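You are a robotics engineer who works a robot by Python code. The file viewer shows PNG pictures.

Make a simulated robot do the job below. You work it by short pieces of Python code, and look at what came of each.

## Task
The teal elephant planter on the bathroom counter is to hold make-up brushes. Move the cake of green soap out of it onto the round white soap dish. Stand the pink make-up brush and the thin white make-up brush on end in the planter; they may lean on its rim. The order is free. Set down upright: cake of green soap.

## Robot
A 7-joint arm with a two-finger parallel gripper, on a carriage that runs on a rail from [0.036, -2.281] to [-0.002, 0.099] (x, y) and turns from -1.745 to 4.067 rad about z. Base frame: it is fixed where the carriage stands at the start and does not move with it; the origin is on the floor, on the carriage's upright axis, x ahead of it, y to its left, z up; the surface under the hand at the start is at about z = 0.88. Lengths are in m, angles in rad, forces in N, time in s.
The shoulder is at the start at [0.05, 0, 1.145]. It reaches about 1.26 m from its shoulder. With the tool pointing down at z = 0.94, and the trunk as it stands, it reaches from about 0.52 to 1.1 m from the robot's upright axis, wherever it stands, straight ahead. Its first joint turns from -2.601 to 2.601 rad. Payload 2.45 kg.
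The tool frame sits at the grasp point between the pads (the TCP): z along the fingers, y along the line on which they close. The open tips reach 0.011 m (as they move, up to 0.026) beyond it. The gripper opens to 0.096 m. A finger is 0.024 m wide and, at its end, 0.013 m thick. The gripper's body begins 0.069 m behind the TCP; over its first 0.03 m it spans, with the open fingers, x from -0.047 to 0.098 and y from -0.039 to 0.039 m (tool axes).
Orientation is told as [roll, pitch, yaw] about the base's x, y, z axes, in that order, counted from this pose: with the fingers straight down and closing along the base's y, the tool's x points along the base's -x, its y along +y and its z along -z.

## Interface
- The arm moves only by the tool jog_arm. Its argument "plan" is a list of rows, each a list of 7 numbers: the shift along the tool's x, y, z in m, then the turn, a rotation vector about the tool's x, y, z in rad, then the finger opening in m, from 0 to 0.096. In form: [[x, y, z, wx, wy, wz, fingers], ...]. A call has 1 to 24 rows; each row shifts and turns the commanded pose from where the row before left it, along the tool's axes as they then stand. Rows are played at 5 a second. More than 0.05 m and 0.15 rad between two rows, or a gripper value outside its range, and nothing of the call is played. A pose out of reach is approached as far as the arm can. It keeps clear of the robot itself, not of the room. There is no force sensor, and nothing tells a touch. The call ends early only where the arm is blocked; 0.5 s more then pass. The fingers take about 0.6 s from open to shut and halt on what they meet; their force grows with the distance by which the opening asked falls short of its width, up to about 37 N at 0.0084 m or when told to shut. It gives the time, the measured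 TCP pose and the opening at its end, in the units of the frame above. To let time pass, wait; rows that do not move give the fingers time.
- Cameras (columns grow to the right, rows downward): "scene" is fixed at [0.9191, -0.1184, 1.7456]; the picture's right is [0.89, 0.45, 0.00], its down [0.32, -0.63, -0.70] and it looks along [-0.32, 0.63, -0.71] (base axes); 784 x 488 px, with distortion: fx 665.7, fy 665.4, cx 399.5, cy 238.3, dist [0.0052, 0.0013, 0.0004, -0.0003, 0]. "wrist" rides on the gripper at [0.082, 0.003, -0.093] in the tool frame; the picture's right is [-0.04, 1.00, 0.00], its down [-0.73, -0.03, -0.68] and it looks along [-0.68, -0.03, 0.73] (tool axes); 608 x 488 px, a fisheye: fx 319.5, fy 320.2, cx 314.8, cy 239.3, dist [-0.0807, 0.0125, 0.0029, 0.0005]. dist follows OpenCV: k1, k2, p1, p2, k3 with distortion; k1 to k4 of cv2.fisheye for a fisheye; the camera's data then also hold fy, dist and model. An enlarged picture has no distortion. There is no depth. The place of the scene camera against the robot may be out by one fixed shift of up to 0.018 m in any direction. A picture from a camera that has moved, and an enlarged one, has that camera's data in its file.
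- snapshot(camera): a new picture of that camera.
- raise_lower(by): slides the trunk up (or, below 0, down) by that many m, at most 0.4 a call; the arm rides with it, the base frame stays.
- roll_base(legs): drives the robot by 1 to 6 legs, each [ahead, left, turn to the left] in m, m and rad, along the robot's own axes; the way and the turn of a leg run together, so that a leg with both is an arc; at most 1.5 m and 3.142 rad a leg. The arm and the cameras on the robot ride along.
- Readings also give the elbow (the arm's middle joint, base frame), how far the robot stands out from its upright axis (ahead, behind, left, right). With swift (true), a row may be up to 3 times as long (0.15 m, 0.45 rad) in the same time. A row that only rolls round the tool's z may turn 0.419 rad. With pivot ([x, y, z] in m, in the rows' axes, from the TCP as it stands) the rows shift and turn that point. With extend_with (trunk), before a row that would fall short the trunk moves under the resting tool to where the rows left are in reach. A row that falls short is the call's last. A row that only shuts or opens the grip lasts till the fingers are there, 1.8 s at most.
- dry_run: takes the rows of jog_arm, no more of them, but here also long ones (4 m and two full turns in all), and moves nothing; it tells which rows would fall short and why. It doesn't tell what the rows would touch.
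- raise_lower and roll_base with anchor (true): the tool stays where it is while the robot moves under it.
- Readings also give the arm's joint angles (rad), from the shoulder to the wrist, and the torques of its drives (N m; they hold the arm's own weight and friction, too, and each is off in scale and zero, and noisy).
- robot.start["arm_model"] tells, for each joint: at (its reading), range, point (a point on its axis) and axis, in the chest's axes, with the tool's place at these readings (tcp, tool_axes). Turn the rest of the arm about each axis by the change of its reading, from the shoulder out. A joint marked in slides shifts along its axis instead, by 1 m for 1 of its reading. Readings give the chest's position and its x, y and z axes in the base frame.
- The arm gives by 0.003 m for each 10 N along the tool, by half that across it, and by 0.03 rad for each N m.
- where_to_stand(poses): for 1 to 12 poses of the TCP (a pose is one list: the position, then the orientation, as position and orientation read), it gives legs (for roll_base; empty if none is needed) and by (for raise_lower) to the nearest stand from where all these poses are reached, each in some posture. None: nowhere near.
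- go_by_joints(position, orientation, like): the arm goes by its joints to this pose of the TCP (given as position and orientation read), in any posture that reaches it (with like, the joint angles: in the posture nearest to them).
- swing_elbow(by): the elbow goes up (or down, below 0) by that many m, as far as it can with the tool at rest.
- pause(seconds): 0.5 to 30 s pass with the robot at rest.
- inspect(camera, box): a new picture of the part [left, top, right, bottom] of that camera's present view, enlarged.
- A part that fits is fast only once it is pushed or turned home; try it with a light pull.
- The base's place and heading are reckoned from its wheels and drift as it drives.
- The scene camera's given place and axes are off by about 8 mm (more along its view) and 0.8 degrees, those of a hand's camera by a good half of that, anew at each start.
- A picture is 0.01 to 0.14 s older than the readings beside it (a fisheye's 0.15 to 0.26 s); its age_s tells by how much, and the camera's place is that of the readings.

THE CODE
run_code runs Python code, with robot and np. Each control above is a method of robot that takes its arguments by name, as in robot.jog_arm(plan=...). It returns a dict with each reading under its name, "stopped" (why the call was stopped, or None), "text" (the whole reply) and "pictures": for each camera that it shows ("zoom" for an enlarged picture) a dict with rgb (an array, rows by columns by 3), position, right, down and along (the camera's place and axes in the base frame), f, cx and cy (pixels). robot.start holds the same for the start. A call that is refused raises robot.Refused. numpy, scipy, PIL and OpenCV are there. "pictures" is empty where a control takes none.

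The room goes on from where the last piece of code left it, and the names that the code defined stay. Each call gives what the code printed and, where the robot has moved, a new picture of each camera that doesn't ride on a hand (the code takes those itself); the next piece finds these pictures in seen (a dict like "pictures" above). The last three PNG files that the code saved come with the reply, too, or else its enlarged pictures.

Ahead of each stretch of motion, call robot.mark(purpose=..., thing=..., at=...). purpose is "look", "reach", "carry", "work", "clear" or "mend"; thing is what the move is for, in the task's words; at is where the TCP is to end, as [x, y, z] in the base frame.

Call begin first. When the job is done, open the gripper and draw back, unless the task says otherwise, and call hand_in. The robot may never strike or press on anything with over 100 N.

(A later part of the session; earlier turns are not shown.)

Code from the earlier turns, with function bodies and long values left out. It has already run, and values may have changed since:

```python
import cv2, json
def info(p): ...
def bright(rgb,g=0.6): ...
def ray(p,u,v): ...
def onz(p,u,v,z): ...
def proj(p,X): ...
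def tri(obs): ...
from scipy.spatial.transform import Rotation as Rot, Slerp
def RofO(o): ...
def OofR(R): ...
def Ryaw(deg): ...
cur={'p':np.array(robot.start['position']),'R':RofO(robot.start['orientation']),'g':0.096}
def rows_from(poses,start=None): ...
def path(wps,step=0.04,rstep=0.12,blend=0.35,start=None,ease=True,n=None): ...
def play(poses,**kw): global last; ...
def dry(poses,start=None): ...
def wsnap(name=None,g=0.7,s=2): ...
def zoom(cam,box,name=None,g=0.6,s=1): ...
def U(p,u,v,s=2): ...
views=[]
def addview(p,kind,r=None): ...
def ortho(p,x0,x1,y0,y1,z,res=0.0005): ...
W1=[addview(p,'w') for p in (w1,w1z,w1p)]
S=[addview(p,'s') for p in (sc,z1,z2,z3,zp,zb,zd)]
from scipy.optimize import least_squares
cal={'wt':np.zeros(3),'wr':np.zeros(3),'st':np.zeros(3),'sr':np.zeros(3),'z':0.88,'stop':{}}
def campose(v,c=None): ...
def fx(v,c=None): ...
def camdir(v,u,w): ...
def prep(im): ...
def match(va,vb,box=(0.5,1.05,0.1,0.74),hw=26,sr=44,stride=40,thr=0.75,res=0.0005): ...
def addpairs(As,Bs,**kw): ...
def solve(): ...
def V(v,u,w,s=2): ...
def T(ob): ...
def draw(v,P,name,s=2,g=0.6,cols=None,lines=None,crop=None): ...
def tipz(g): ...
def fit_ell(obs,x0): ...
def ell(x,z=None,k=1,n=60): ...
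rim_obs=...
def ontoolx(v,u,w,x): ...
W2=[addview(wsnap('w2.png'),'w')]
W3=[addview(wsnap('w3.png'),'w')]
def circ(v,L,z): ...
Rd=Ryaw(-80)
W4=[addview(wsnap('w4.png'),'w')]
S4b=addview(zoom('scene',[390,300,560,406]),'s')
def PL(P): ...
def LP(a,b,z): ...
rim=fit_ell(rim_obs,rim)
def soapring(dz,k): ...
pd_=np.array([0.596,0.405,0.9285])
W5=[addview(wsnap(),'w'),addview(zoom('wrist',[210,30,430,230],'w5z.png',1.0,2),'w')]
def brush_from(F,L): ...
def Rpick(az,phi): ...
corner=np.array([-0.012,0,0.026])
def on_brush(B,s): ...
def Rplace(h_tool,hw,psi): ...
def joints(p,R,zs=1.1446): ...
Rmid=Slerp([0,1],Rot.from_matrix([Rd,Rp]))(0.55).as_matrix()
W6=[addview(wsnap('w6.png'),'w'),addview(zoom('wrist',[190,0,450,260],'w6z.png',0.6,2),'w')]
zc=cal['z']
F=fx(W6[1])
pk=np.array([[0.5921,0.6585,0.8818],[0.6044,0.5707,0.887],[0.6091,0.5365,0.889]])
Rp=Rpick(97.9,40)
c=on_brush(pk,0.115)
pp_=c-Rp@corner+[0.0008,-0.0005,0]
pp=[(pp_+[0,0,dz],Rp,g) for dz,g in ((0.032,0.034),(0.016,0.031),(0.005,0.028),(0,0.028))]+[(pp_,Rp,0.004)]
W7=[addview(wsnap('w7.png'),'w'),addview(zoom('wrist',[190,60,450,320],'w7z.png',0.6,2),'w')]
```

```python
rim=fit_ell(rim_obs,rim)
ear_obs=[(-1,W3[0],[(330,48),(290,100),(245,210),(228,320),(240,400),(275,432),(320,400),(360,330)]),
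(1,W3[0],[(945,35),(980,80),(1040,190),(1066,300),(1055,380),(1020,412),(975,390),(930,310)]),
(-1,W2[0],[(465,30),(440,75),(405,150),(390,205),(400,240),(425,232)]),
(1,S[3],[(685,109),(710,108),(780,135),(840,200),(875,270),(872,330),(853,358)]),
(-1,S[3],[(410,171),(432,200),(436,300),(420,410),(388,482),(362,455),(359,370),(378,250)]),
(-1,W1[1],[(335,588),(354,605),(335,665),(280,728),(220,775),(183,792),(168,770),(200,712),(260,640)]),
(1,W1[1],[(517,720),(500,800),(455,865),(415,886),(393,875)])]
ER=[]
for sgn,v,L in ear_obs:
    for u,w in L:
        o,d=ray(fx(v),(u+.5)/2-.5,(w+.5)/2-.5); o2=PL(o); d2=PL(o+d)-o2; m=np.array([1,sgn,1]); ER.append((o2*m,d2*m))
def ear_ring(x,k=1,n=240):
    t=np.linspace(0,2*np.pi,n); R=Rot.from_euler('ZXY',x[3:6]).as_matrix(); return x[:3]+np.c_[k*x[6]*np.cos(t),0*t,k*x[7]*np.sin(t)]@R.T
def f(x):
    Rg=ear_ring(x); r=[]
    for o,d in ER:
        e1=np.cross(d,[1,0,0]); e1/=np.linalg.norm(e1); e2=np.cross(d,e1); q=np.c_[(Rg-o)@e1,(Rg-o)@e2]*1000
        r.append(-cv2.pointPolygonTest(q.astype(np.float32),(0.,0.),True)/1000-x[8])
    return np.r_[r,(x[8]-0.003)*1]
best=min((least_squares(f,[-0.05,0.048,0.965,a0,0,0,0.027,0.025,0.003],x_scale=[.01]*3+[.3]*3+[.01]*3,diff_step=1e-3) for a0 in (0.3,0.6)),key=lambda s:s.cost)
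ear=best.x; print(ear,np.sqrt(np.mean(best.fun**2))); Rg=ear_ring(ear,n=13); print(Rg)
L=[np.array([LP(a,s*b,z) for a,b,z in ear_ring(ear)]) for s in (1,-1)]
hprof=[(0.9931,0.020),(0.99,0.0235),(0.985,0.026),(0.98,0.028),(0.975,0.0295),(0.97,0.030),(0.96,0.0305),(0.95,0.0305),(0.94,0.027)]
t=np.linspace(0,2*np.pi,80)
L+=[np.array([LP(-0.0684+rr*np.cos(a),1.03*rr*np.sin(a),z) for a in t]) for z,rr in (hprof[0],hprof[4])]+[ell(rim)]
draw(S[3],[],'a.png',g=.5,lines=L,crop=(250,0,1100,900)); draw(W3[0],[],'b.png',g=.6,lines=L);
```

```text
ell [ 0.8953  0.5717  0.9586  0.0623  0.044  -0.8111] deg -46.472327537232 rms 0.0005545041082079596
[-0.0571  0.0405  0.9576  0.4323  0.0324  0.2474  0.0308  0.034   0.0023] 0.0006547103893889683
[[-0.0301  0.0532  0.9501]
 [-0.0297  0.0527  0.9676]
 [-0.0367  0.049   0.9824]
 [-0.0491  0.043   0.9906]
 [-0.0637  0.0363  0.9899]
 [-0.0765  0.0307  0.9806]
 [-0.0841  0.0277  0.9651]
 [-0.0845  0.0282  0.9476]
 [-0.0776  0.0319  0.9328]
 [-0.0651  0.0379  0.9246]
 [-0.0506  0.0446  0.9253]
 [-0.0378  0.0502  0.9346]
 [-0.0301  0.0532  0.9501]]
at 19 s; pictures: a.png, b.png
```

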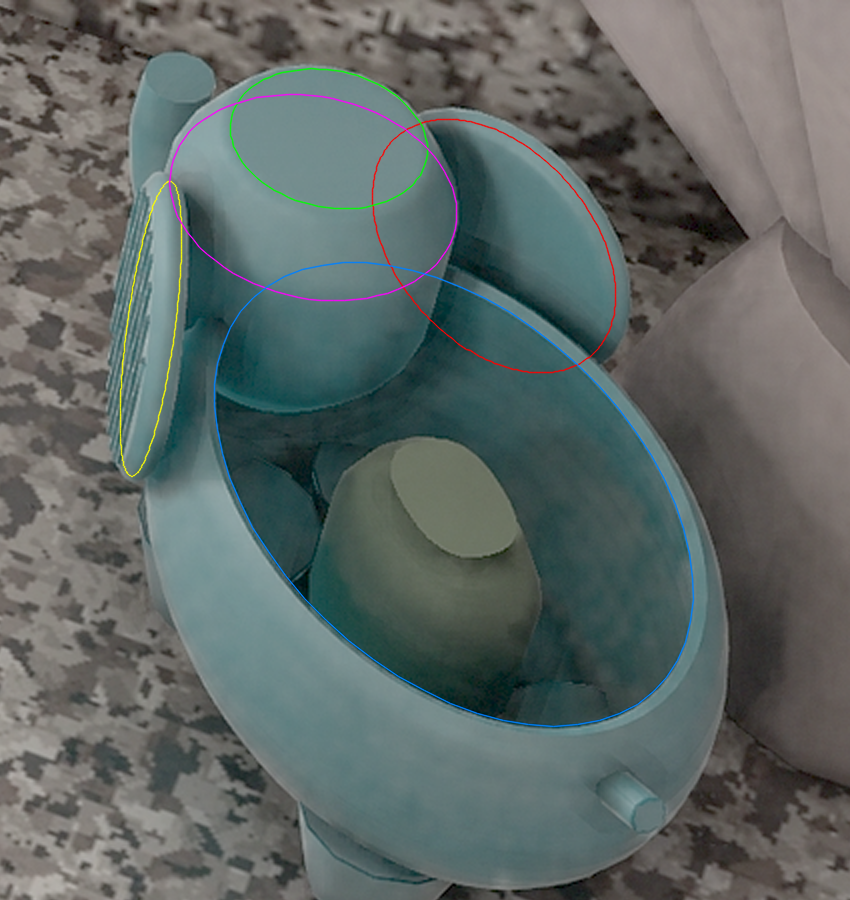

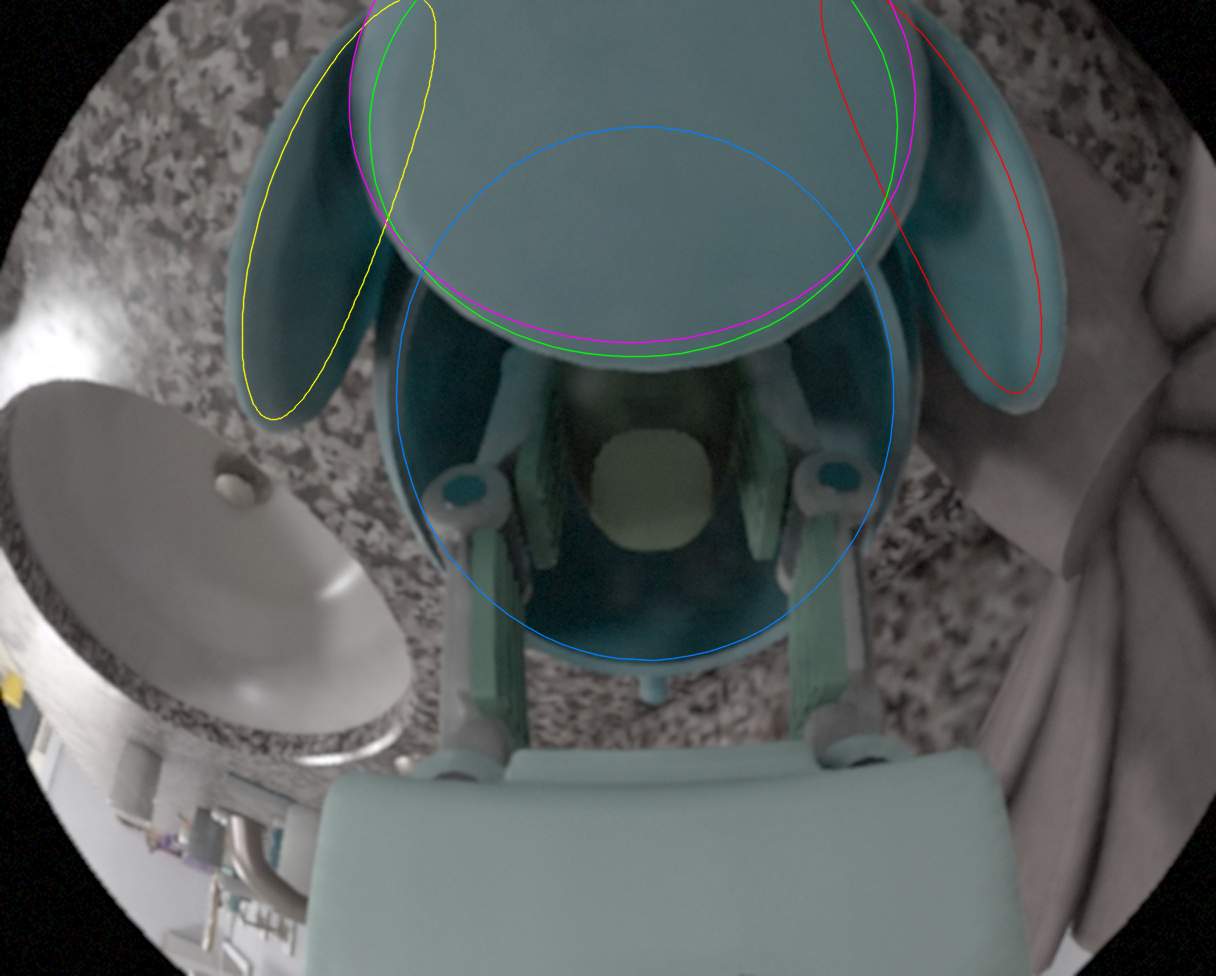

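```python
from scipy.spatial import cKDTree
def planter_cloud():
    P=[]; t=np.linspace(0,2*np.pi,130)
    zs=np.arange(0.94,0.9932,0.001)
    for z in zs:
        rr=np.interp(z,[h[0] for h in hprof[::-1]],[h[1] for h in hprof[::-1]])+0.0005
        P+= [LP(-0.0684+rr*np.cos(a),1.03*rr*np.sin(a),z) for a in t]
    for rr in np.arange(0.001,0.021,0.0015): P+=[LP(-0.0684+rr*np.cos(a),1.03*rr*np.sin(a),0.9935) for a in t]
    H=np.array(P); E=[]
    nrm=Rot.from_euler('ZXY',ear[3:6]).as_matrix()[:,1]
    for s in (1,-1):
        for k,off in [(1.08,0)]+[(k,o) for k in np.arange(0.2,1.04,0.04) for o in(-0.003,0.003)]:
            E+=[LP(a,s*b,z) for a,b,z in ear_ring(ear,k,120)+off*nrm]
    Rm=np.vstack([ell(rim,None,k,400) for k in (1,1.03,1.06)])
    return H,np.array(E),Rm
Hc,Ec,Rc=planter_cloud(); tree=cKDTree(np.vstack([Hc,Ec,Rc])); tH,tE,tRm=cKDTree(Hc),cKDTree(Ec),cKDTree(Rc)
def boxpts(x,y,z,d=0.002):
    g=[np.linspace(a,b,max(2,int(abs(b-a)/d)+1)) for a,b in (x,y,z)]; G=np.stack(np.meshgrid(*g,indexing='ij'),-1)
    m=np.zeros(G.shape[:3],bool); m[[0,-1]]=1; m[:,[0,-1]]=1; m[:,:,[0,-1]]=1; return G[m]
def hand(g):
    tz=tipz(g); P=[]
    for s in (1,-1):
        P+=[boxpts((-.012,.012),(s*g/2,s*(g/2+.013)),(tz-.038,tz)),boxpts((-.013,.013),(s*(g/2+.005),s*(g/2+.022)),(tz-.053,tz-.036)),boxpts((-.012,.012),(s*.008,s*max(.028,g/2+.015)),(-.07,tz-.053),.004)]
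    P.append(boxpts((-.047,.098),(-.039,.039),(-.11,-.069),.006)); return np.vstack(P)
def groove(side,rad,lean):
    """base point (on the leg top) for a brush that rests in the corner with this lean along -a"""
    ss=np.arange(0.03,0.095,0.001)
    hw=LP(np.sin(np.radians(lean)),0,0)-LP(0,0,0)+[0,0,-np.cos(np.radians(lean))]
    def f(x):
        A=LP(x[0],side*x[1],0.9065)-np.outer(ss,hw); return [np.min(tH.query(A)[0]-rad(ss)),min(np.min(tRm.query(A)[0]-rad(ss)),np.min(tE.query(A)[0]-rad(ss)))]
    s=least_squares(f,[-0.025,0.022],diff_step=1e-2,x_scale=.01); return s.x,s.fun
radP=lambda s:0.0036+0.0032*s/0.087; radW=lambda s:0.002+0.0018*s/0.081
for nm,rad in (('pink',radP),('white',radW)):
    for lean in (8,11,14): print(nm,lean,groove(1,rad,lean))
def inhand(s0,hax,phi,slope):
    ph=np.radians(phi); h=np.array([np.cos(ph),0,np.sin(ph)]); n=np.array([np.sin(ph),0,-np.cos(ph)])
    hh=h*np.cos(slope)-n*np.sin(slope); return hh,corner+n*hax+hh*s0
for nm,side,s0,hax,sl_,g,bs in (('pink',1,0.107,0.0075,0.058,0.03,(-0.029,0.026)),('pink',1,0.115,0.008,0.058,0.032,(-0.029,0.026)),('white',-1,0.104,0.004,0.025,0.022,(-0.033,0.027))):
    hh,e=inhand(s0,hax,40,sl_)
    for lean in (6,9):
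        out=[]
        for psi in (40,70,90,110,125):
            hw=LP(np.sin(np.radians(lean)),0,0)-LP(0,0,0)+[0,0,-np.cos(np.radians(lean))]
            R=Rplace(hh,hw,psi); p=LP(bs[0],side*bs[1],0.9065)-R@e
            out.append((psi,round(tree.query(hand(g)@R.T+p)[0].min()*1000,1),round(joints(p,R)[0][2],3)))
        print(nm,s0,lean,[(a,float(b),float(c)) for a,b,c in out])
```

```text
pink 8 (array([-0.0335,  0.0265]), array([ 0., -0.]))
pink 11 (array([-0.0301,  0.0269]), array([-0., -0.]))
pink 14 (array([-0.0266,  0.0273]), array([0., 0.]))
white 8 (array([-0.0375,  0.0266]), array([0., 0.]))
white 11 (array([-0.0342,  0.0269]), array([0., 0.]))
white 14 (array([-0.0308,  0.0273]), array([-0., -0.]))
pink 0.107 6 [(40, 0.4, 0.862), (70, 0.3, 0.895), (90, 0.6, 0.942), (110, 5.9, 1.0), (125, 11.4, 1.047)]
pink 0.107 9 [(40, 0.2, 0.86), (70, 0.3, 0.892), (90, 0.3, 0.938), (110, 2.3, 0.996), (125, 7.8, 1.043)]
pink 0.115 6 [(40, 6.9, 0.863), (70, 7.6, 0.895), (90, 8.5, 0.942), (110, 11.0, 1.001), (125, 16.6, 1.047)]
pink 0.115 9 [(40, 4.6, 0.861), (70, 5.8, 0.892), (90, 7.1, 0.938), (110, 8.7, 0.996), (125, 12.9, 1.043)]
white 0.104 6 [(40, 0.8, 0.8), (70, 0.6, 0.835), (90, 1.3, 0.885), (110, 3.9, 0.947), (125, 7.4, 0.996)]
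white 0.104 9 [(40, 0.7, 0.799), (70, 0.5, 0.832), (90, 0.8, 0.881), (110, 1.7, 0.943), (125, 4.5, 0.992)]
at 19 s; pictures: none, as the robot has not moved
```

```python
print(ontoolx(W7[1],530,603,0.012),ontoolx(W7[1],688,597,0.012))
z=addview(zoom('wrist',[285,175,365,295],'w7zz.png',0.5,2),'w')
F=fx(W7[1]); _=brush_from(F,[('fer1',(549,530),(665,528),.008),('fer2',(560,808),(676,807),.0095),('headw',(543,1010),(711,1000),.0103),('tip',(595,1122),(660,1120),.011)])
tp,tR=z['tp'],z['tR']
print('pad corner world',tp+tR@corner)
L=[np.array([tp+tR@np.array([x,s*0.0096,zz]) for x,zz in ((.012,.026),(-.012,.026),(-.012,-.016),(.012,-.016),(.012,.026))]) for s in (1,-1)]
draw(z,[],'w7zz.png',g=.5,lines=L);
```

```text
[ 0.012  -0.0087  0.0239] [0.012  0.0094 0.0238]
fer1 [0.6057 0.5716 0.8867] diam 0.0143 s 0.0
fer2 [0.6105 0.5377 0.8882] diam 0.0143 s 0.0343
headw [0.6141 0.5135 0.889 ] diam 0.0209 s 0.0588
tip [0.6156 0.4991 0.8897] diam 0.0081 s 0.0732
azimuth 98.22615504804261
pad corner world [0.609  0.5444 0.8807]
at 19 s; pictures: w7zz.png
```

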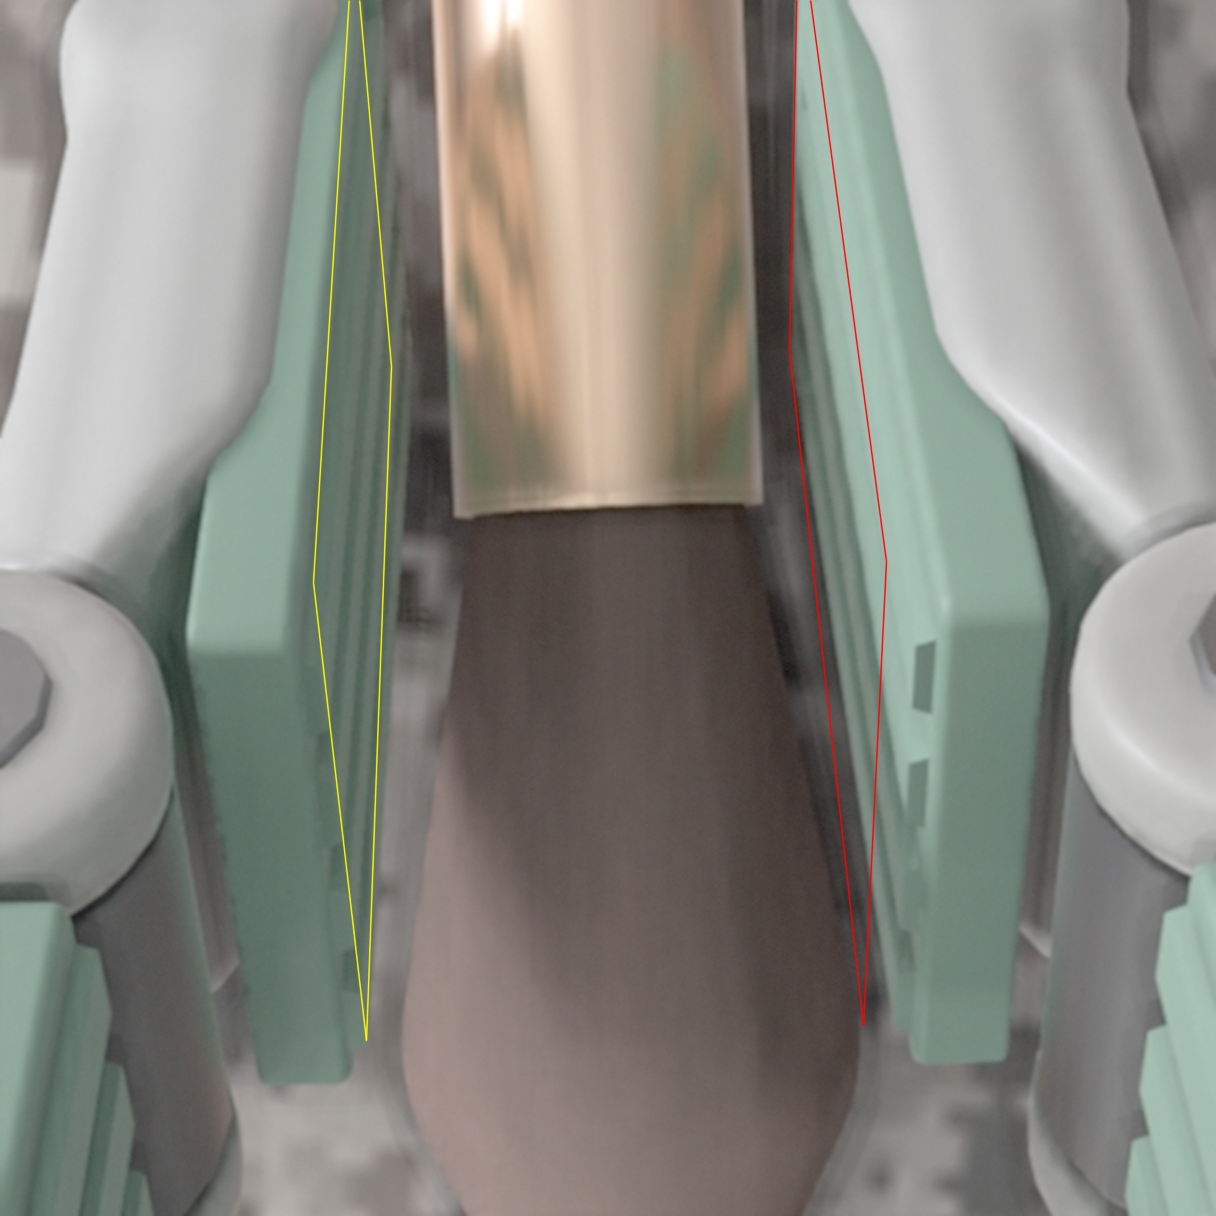

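```python
robot.mark(purpose='carry',thing='pink make-up brush',at=[0.866,0.612,1.03])
r=play([(pp_+[0,0,dz],Rp,0.004) for dz in (0.008,0.022,0.035)])
W8=[addview(wsnap('w8.png'),'w'),addview(zoom('wrist',[190,60,450,320],'w8z.png',0.6,2),'w')]
```

```text
t 20.3 pos [0.6096, 0.5365, 0.9424] ori [-0.001, 0.695, -1.437] gap 0.0191 err [-0.0002 -0.0003 -0.002 ] [-0.0032  0.0003 -0.0034] 
 q [-0.606, 1.52, 0.119, 0.124, 0.649, -1.237, 1.911] tau [-0.3, 26.88, -1.33, -2.17, 0.99, 0.25, 0.04] chest [0.0004, 0.0005, 1.1446]
at 20 s; pictures: scene, w8.png, w8z.png
```

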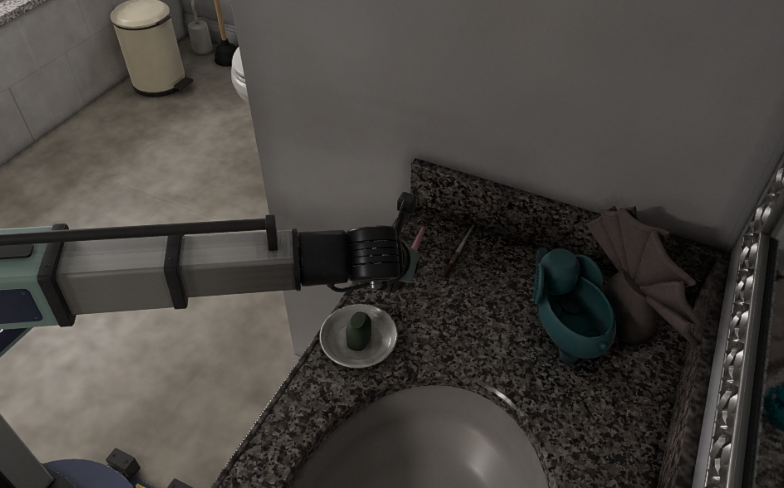

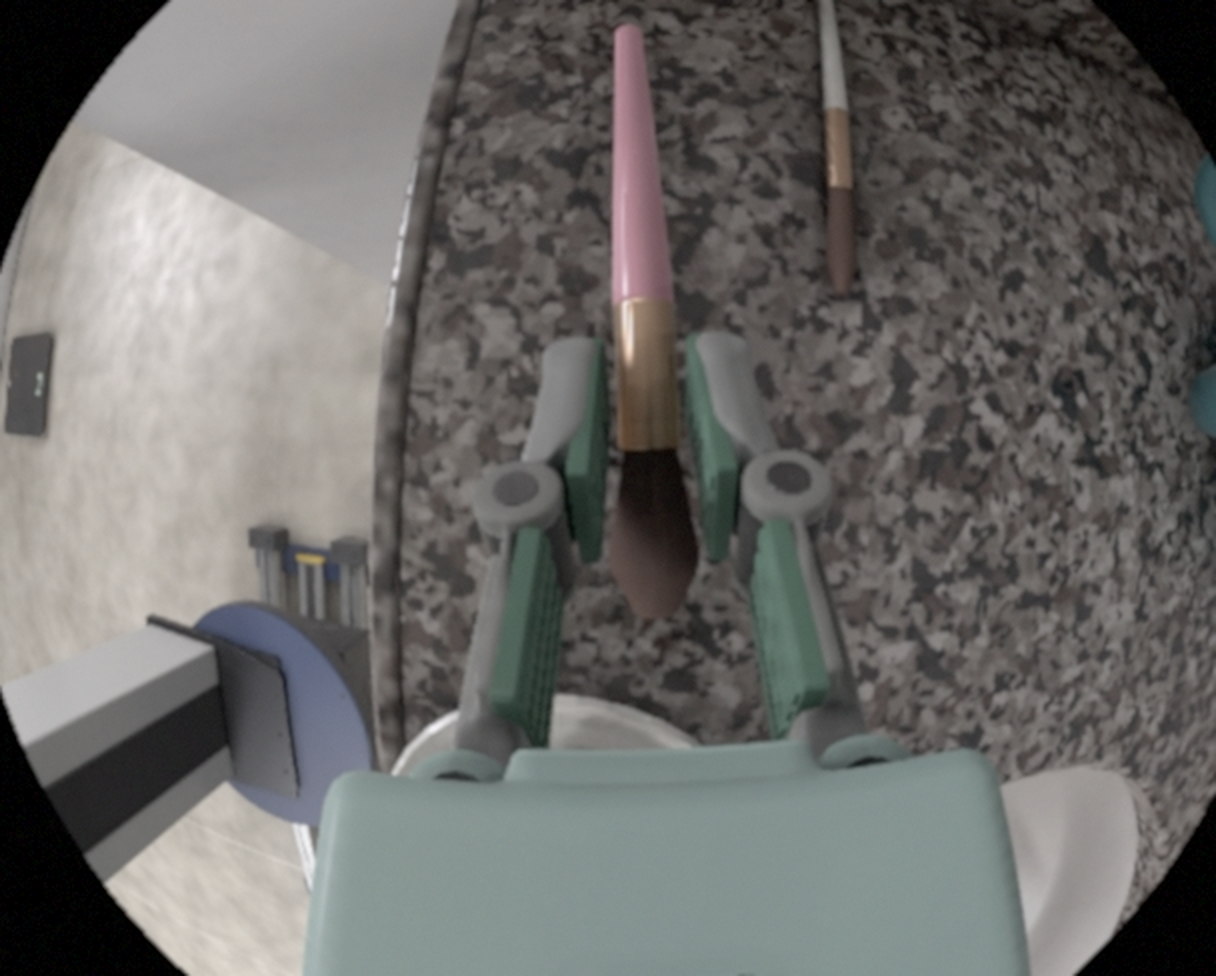

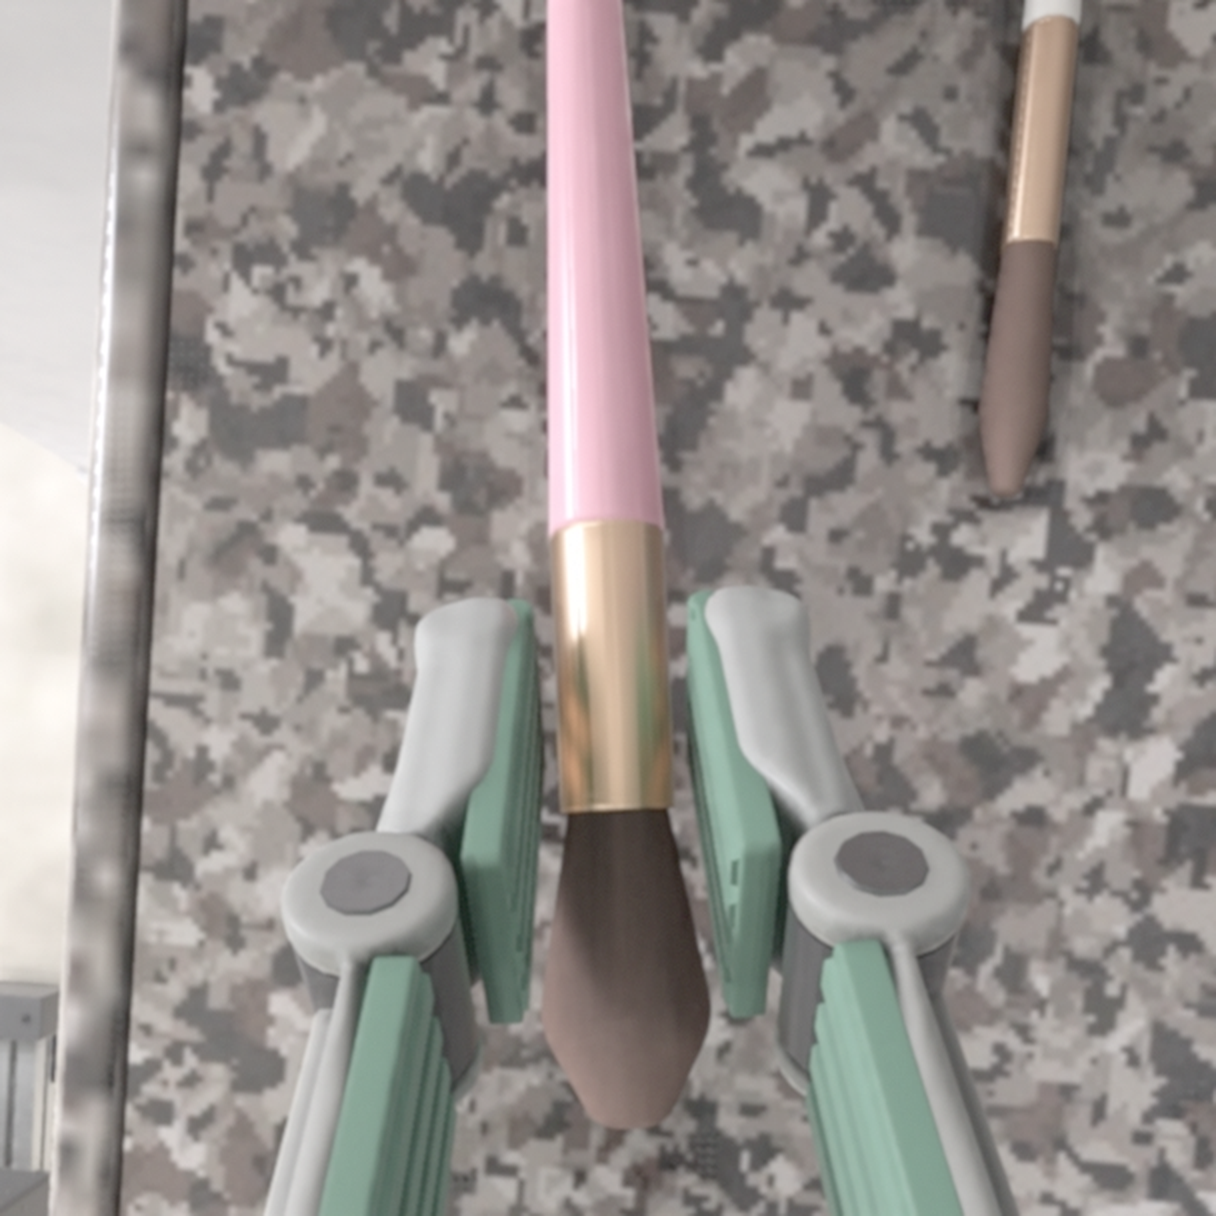

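```python
F=fx(W7[0]); e_w=onz(F,628/2,27/2,zc+0.0033); f2=onz(fx(W7[1]),618/2,807/2,zc+0.0092); tp,tR=W7[0]['tp'],W7[0]['tR']
et=tR.T@(e_w-tp); ht=tR.T@(e_w-f2); print('end',e_w,'len to collar end',np.linalg.norm(ht)); ht/=np.linalg.norm(ht); print(et,ht)
def leanvec(lean,side_deg=0):
    t=np.tan(np.radians(lean)); d=LP(t,np.tan(np.radians(side_deg)),0)-LP(0,0,0)+[0,0,-1]; return d/np.linalg.norm(d)
baseP=LP(-0.029,0.026,0.9065); Rq=Rplace(ht,leanvec(8.5),50); pq=baseP-Rq@et; print('place',pq,joints(pq,Rq)[0])
def check(poses,et,ht,rad,L=0.16,g=None,extra=None):
    ss=np.arange(0,L,0.002); out=[]
    dense=[]; prev=(cur['p'],cur['R'],cur['g'])
    for q in poses:
        dense.append(((prev[0]+q[0])/2,Slerp([0,1],Rot.from_matrix([prev[1],q[1]]))(0.5).as_matrix(),q[2])); dense.append(q); prev=q
    tr=tree if extra is None else cKDTree(np.vstack([tree.data,extra]))
    for i,(p,R,gg) in enumerate(dense):
        Hn=hand(g or gg)@R.T+p; s=f"{i/2:4.1f} p {p} hand {tr.query(Hn)[0].min():.4f} zmin {Hn[:,2].min():.4f} ymax {Hn[:,1].max():.3f}"
        if et is not None:
            B=p+(et-np.outer(ss,ht))@R.T; s+=f" end {B[0]} brush {np.min(tr.query(B)[0]-rad(ss)):.4f}"
        if i%2: s+=f" j {joints(p,R)[0][2:]}"
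        if i%2: print(s)
sl=Slerp([0,1],Rot.from_matrix([Rp,Rq])); Rt=lambda t: sl(t).as_matrix()
ppc=path([([0.625,0.535,1.02],Rt(0.12),0.004),([0.80,0.55,1.14],Rt(0.88),0.004),(pq+[0,0,0.10],Rq,0.004),(pq+[0,0,0.04],Rq,0.004)],step=0.035,rstep=0.14,blend=0.45)
check(ppc,et,ht,radP,g=0.02); dry(ppc)
```

```text
end [0.5928 0.6596 0.882 ] len to collar end 0.12330629115340039
[ 0.0782 -0.0003  0.0995] [ 0.7365 -0.0078  0.6764]
place [0.8688 0.6081 1.0304] [-0.6214  1.6095  0.8628  0.1157 -0.7945 -0.3495]
 0.5 p [0.6135 0.5364 0.9627] hand 0.1838 zmin 0.9338 ymax 0.576 end [0.591  0.6574 0.9334] brush 0.2028 j [ 0.7073  0.6199 -1.2691  1.865 ]
 1.5 p [0.6203 0.5356 0.9954] hand 0.1786 zmin 0.9646 ymax 0.581 end [0.5891 0.6529 0.9595] brush 0.1974 j [ 0.7146  0.5621 -1.32    1.7832]
 2.5 p [0.6291 0.5355 1.0189] hand 0.1727 zmin 0.9865 ymax 0.585 end [0.5903 0.648  0.9759] brush 0.1860 j [ 0.724   0.5081 -1.356   1.6885]
 3.5 p [0.6405 0.5363 1.0307] hand 0.1626 zmin 0.9970 ymax 0.589 end [0.5953 0.6431 0.9799] brush 0.1727 j [ 0.7347  0.457  -1.3725  1.5815]
 4.5 p [0.6527 0.5374 1.039 ] hand 0.1516 zmin 1.0045 ymax 0.591 end [0.6024 0.6376 0.9803] brush 0.1596 j [ 0.7448  0.407  -1.3791  1.4703]
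 5.5 p [0.6649 0.5384 1.0473] hand 0.1420 zmin 1.0125 ymax 0.592 end [0.6109 0.6313 0.9805] brush 0.1483 j [ 0.754   0.3583 -1.3798  1.3576]
 6.5 p [0.677  0.5395 1.0557] hand 0.1337 zmin 1.0209 ymax 0.591 end [0.6209 0.6245 0.9806] brush 0.1392 j [ 0.7621  0.3112 -1.3745  1.2435]
 7.5 p [0.6892 0.5405 1.064 ] hand 0.1270 zmin 1.0298 ymax 0.588 end [0.6324 0.6173 0.981 ] brush 0.1320 j [ 0.7692  0.2664 -1.3634  1.128 ]
 8.5 p [0.7013 0.5415 1.0724] hand 0.1220 zmin 1.0389 ymax 0.584 end [0.6455 0.6098 0.9816] brush 0.1258 j [ 0.7754  0.2245 -1.3468  1.0112]
 9.5 p [0.7135 0.5426 1.0807] hand 0.1189 zmin 1.0463 ymax 0.578 end [0.6601 0.6022 0.9827] brush 0.1198 j [ 0.7807  0.1861 -1.3249  0.893 ]
10.5 p [0.7257 0.5436 1.089 ] hand 0.1165 zmin 1.0541 ymax 0.576 end [0.6761 0.5947 0.9844] brush 0.1131 j [ 0.7852  0.1518 -1.298   0.7732]
11.5 p [0.7378 0.5447 1.0974] hand 0.1137 zmin 1.0623 ymax 0.577 end [0.6936 0.5874 0.9868] brush 0.1049 j [ 0.7891  0.1224 -1.2666  0.6516]
12.5 p [0.75   0.5457 1.1057] hand 0.1124 zmin 1.0710 ymax 0.577 end [0.7124 0.5806 0.99  ] brush 0.0949 j [ 0.7925  0.0984 -1.2311  0.5278]
13.5 p [0.7621 0.5468 1.114 ] hand 0.1137 zmin 1.0802 ymax 0.579 end [0.7324 0.5742 0.9941] brush 0.0827 j [ 0.7955  0.0807 -1.1922  0.4013]
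14.5 p [0.7743 0.5478 1.1224] hand 0.1150 zmin 1.0897 ymax 0.581 end [0.7534 0.5686 0.9993] brush 0.0683 j [ 0.7982  0.07   -1.1505  0.2714]
15.5 p [0.7865 0.5489 1.1307] hand 0.1178 zmin 1.0997 ymax 0.583 end [0.7753 0.5638 1.0055] brush 0.0518 j [ 0.801   0.0669 -1.1068  0.1374]
16.5 p [0.802  0.555  1.1362] hand 0.1185 zmin 1.1071 ymax 0.590 end [0.8012 0.565  1.01  ] brush 0.0311 j [ 0.809   0.0706 -1.057   0.001 ]
17.5 p [0.8236 0.5701 1.1365] hand 0.1153 zmin 1.1093 ymax 0.605 end [0.8324 0.5767 1.0105] brush 0.0136 j [ 0.8273  0.0785 -1.0047 -0.1204]
18.5 p [0.8497 0.592  1.1331] hand 0.1109 zmin 1.1044 ymax 0.627 end [0.8682 0.5959 1.0079] brush 0.0150 j [ 0.8531  0.091  -0.9481 -0.2417]
19.5 p [0.8666 0.6063 1.1183] hand 0.0953 zmin 1.0888 ymax 0.641 end [0.8921 0.6089 0.9943] brush 0.0175 j [ 0.8679  0.106  -0.8953 -0.3349]
20.5 p [0.8688 0.6081 1.0861] hand 0.0630 zmin 1.0565 ymax 0.643 end [0.8942 0.6107 0.9621] brush 0.0089 j [ 0.8667  0.1091 -0.8582 -0.3398]
21.5 p [0.8688 0.6081 1.0704] hand 0.0474 zmin 1.0409 ymax 0.643 end [0.8942 0.6107 0.9465] brush 0.0071 j [ 0.8653  0.1108 -0.8404 -0.3424]
22 rows
every row is in reach
at 20 s; pictures: scene
```

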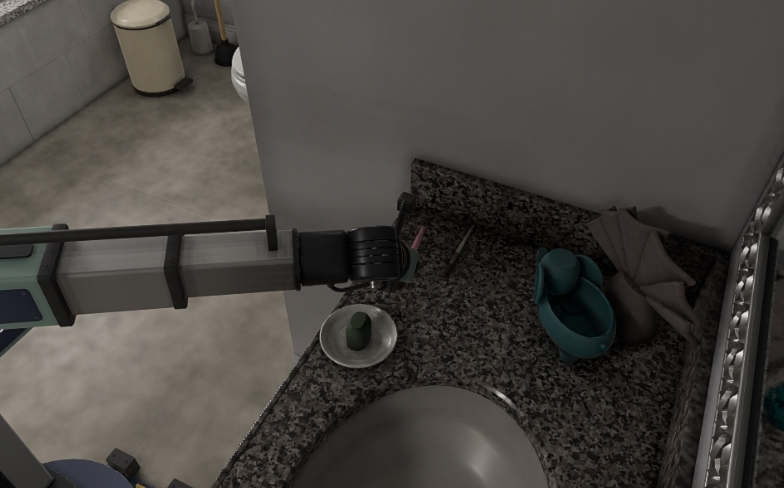

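```python
robot.mark(purpose='carry',thing='pink make-up brush',at=pq.tolist())
ppc=path([([0.625,0.535,1.02],Rt(0.12),0.004),([0.805,0.545,1.15],Rt(0.88),0.004),(pq+[0,0,0.11],Rq,0.004),(pq+[0,0,0.035],Rq,0.004)],step=0.035,rstep=0.14,blend=0.45)
print(len(ppc)); r=play(ppc)
W9=[addview(wsnap('w9.png'),'w'),addview(zoom('wrist',[210,0,430,200],None),'w')]
S9=addview(zoom('scene',[470,190,690,345],None),'s')
def brushline(v,et,ht,L=0.161): return np.array([v['tp']+v['tR']@(et-s*ht) for s in np.linspace(0,L,30)])
B=brushline(W9[0],et,ht); tgt=np.array([baseP+[0.003*np.cos(a),0.003*np.sin(a),0] for a in np.linspace(0,6.3,20)])
draw(W9[1],[B[0],B[-1]],'w9z.png',g=.55,lines=[B,tgt,ell(rim)]); draw(S9,[B[0],B[-1]],'s9.png',g=.55,lines=[B,tgt]);
```

```text
23
t 25.5 pos [0.8678, 0.6082, 1.0644] ori [-0.204, -0.8, 1.012] gap 0.0191 err [-0.001   0.0001 -0.001 ] [-0.0027 -0.0003 -0.0009] 
 q [-0.621, 1.648, 0.201, 0.206, 0.11, -0.836, -0.344] tau [-1.0, 31.42, 4.48, 1.2, 0.04, 0.96, 0.11] chest [0.0004, 0.0005, 1.1446]
at 25 s; pictures: scene, w9.png, w9z.png, s9.png
```

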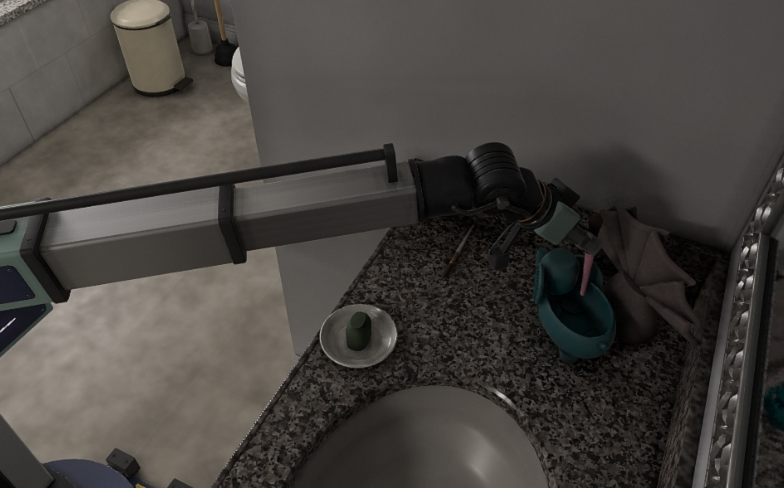

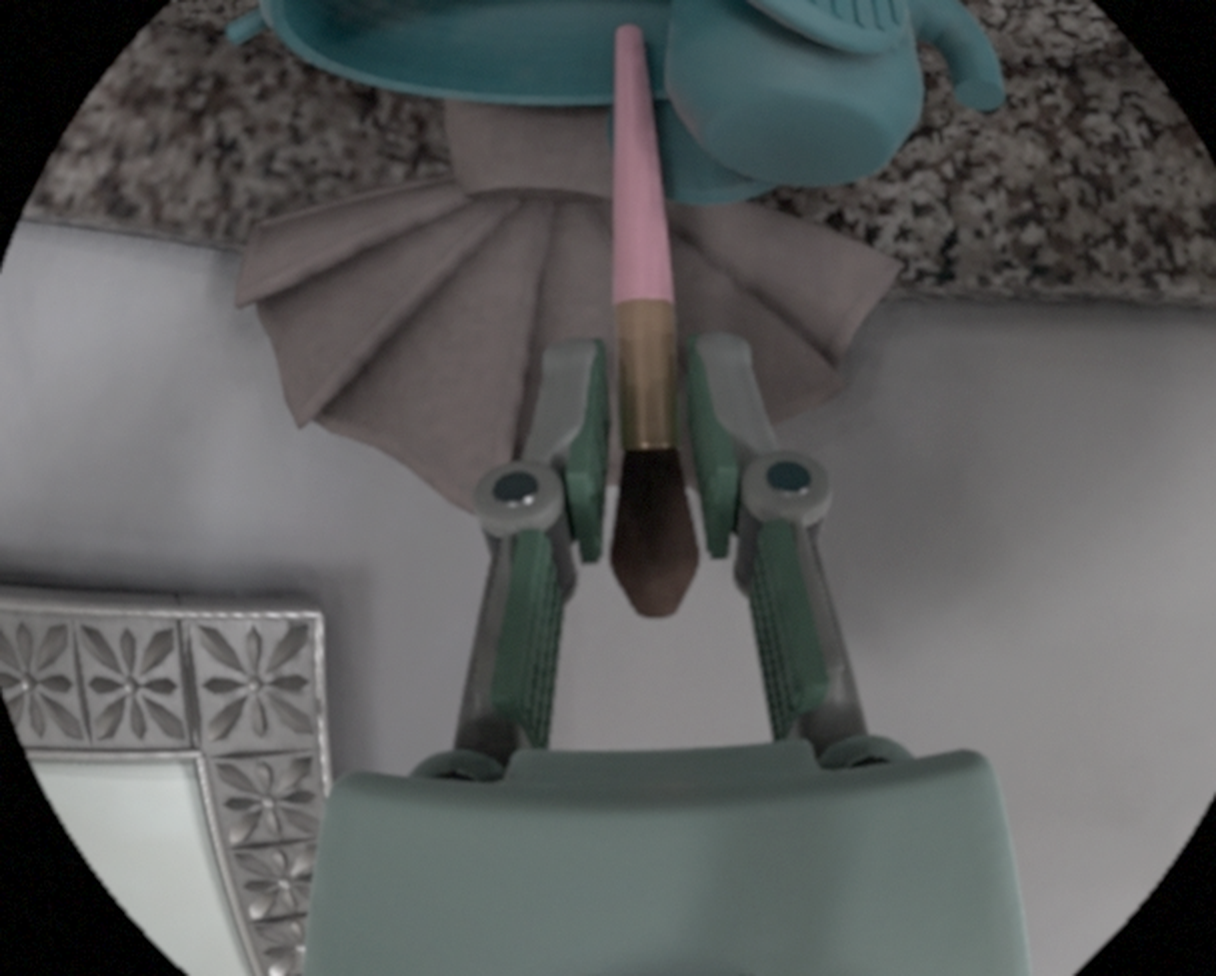

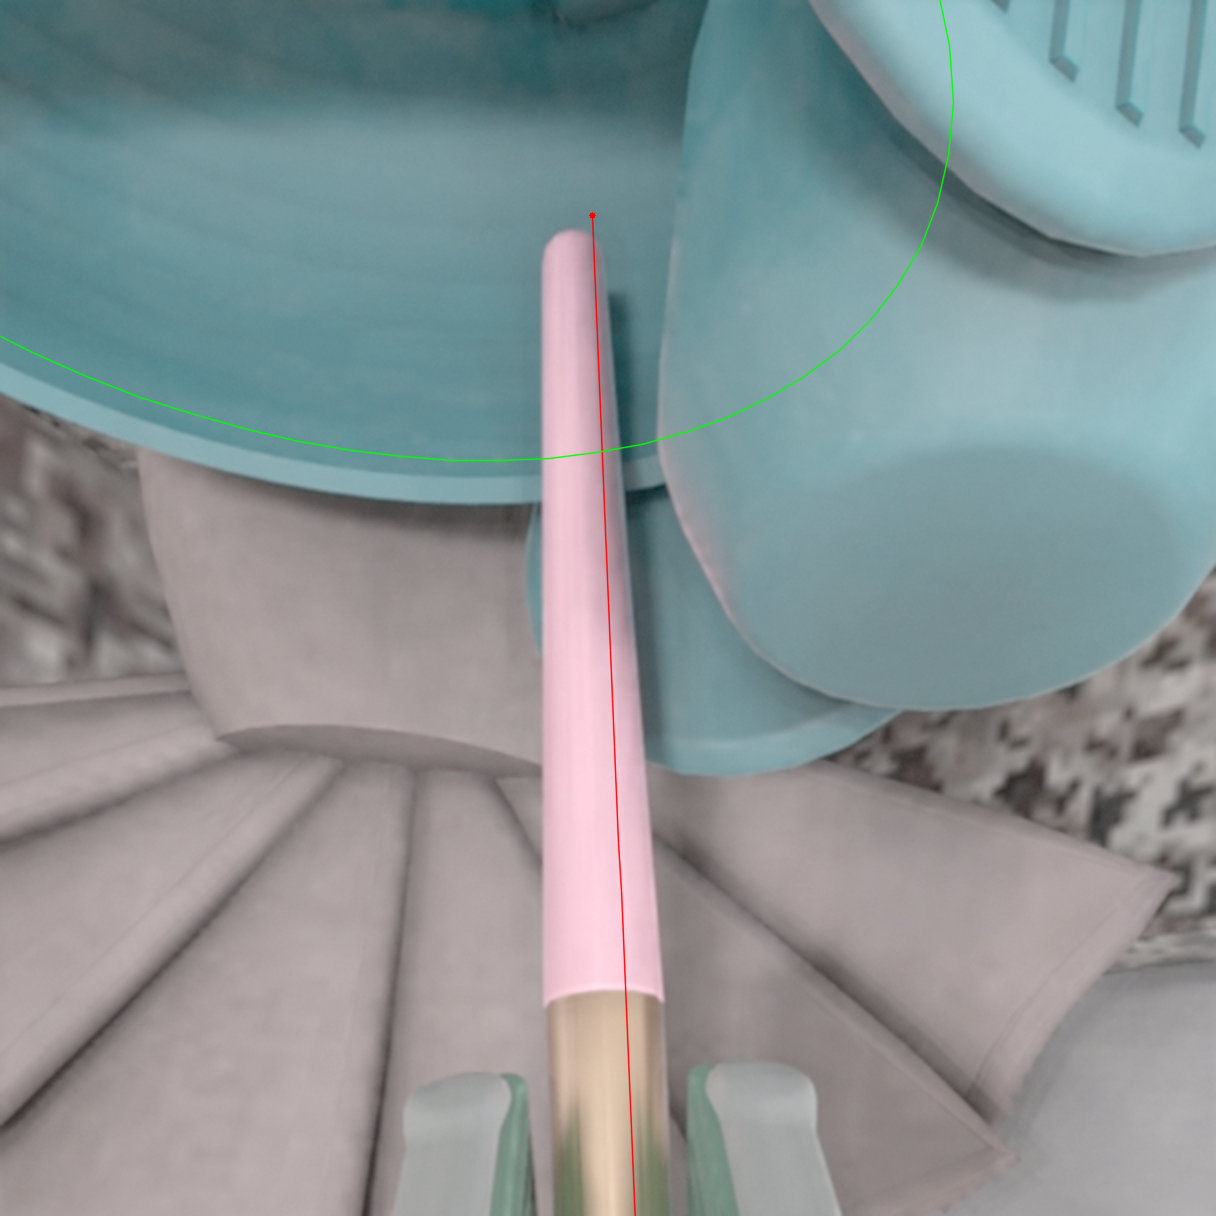

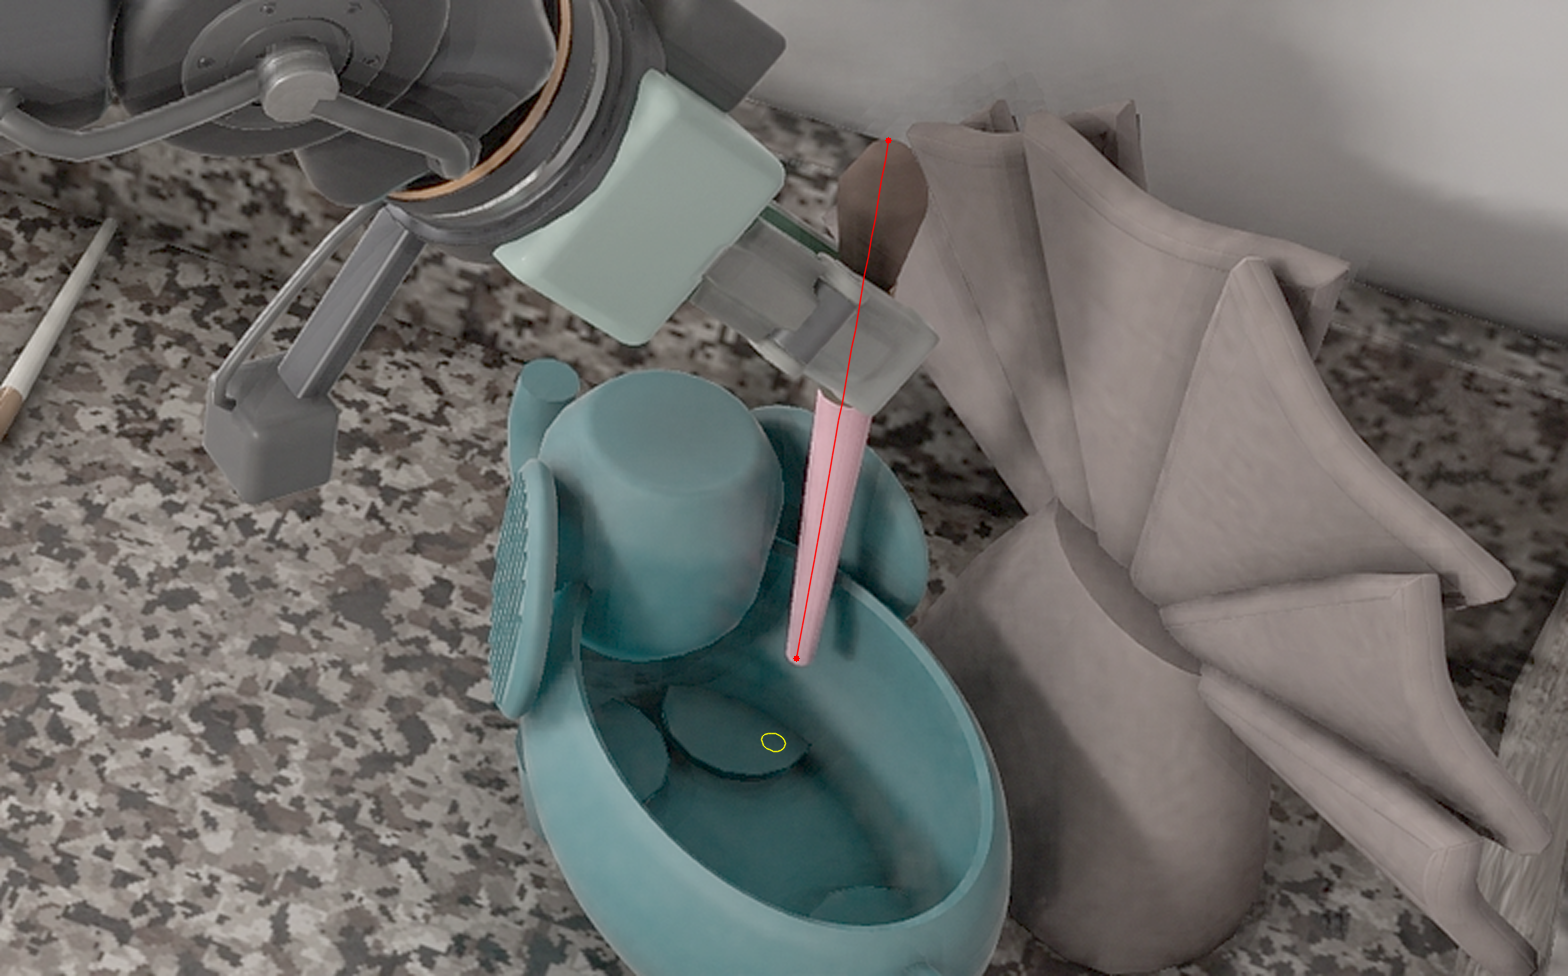

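```python
for v in (views[0],W1[0],W2[0],W3[0],W4[0],W5[0],W6[0],W7[0],W8[0],W9[0]):
    C=np.array([v['right'],v['down'],v['along']]).T
    print(v['stop'],v['tR'].T@(np.array(v['position'])-v['tp']),Rot.from_matrix(v['tR'].T@C).as_rotvec())
X,e=T([V(S9,797,657),V(W9[1],574,248)]); print('end',X,e,PL(X))
X2,e=T([V(S9,842,398),V(W9[1],604,998)]); print('fer1',X2,e,PL(X2),np.linalg.norm(X2-X))
print('pred',PL(B[0]),PL(B[0]+(B[-1]-B[0])/0.161*0.0885))
F=fx(W9[1]); print([PL(onz(F,u/2,w/2,rim[2])) for u,w in ((100,405),(300,458),(500,476),(640,462))])
```

```text
0.0 [ 0.0813  0.0022 -0.0935] [-0.5749 -0.5994  1.5281]
3.5 [ 0.0827  0.0015 -0.0932] [-0.5754 -0.5972  1.5294]
5.8 [ 0.0811  0.0028 -0.0946] [-0.5756 -0.5974  1.5295]
8.0 [ 0.0808  0.004  -0.0935] [-0.5764 -0.5986  1.5296]
12.0 [ 0.0811  0.004  -0.0933] [-0.5745 -0.5979  1.5295]
13.2 [ 0.0813  0.003  -0.0944] [-0.5745 -0.597   1.5283]
17.2 [ 0.0805  0.0032 -0.0952] [-0.574  -0.5983  1.5282]
19.1 [ 0.0827  0.0029 -0.0955] [-0.5745 -0.597   1.528 ]
20.3 [ 0.0832  0.0034 -0.0941] [-0.5757 -0.6004  1.5272]
25.5 [ 0.0806  0.0003 -0.0947] [-0.5745 -0.5961  1.5277]
end [0.8937 0.608  0.9447] [0.0009, 0.0009] [-0.0274  0.0238  0.9447]
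fer1 [0.8843 0.6154 1.03  ] [0.0014, 0.0014] [-0.0393  0.0221  1.03  ] 0.08610802589329708
pred [-0.0294  0.0251  0.9405] [-0.0427  0.0253  1.028 ]
[array([0.0299, 0.0433, 0.9586]), array([0.0053, 0.0471, 0.9586]), array([-0.0211,  0.0445,  0.9586]), array([-0.0388,  0.0379,  0.9586])]
at 25 s; pictures: none, as the robot has not moved
```

```python
robot.mark(purpose='carry',thing='pink make-up brush',at=pq.tolist())
pq2=pq+[0,0,0.001]
r=play([(pq2+[0,0,dz],Rq,0.004) for dz in (0.024,0.012,0.004,0.001,0)])
W10=[addview(wsnap('w10.png'),'w'),addview(zoom('wrist',[210,0,430,200],'w10z.png',0.55,2),'w')]
S10=addview(zoom('scene',[500,220,660,335],None),'s')
B=brushline(W10[0],et,ht)
draw(S10,[B[0],B[-1]],'s10.png',g=.5,lines=[tgt]);
```

```text
t 26.8 pos [0.8693, 0.6074, 1.0304] ori [-0.202, -0.8, 1.012] gap 0.0191 err [ 0.0005 -0.0007 -0.001 ] [-0.0019  0.0009  0.0006] 
 q [-0.621, 1.609, 0.199, 0.204, 0.113, -0.798, -0.349] tau [-0.36, 31.63, 2.94, 0.51, 0.12, 1.03, 0.03] chest [0.0004, 0.0005, 1.1446]
at 27 s; pictures: scene, w10.png, w10z.png, s10.png
```

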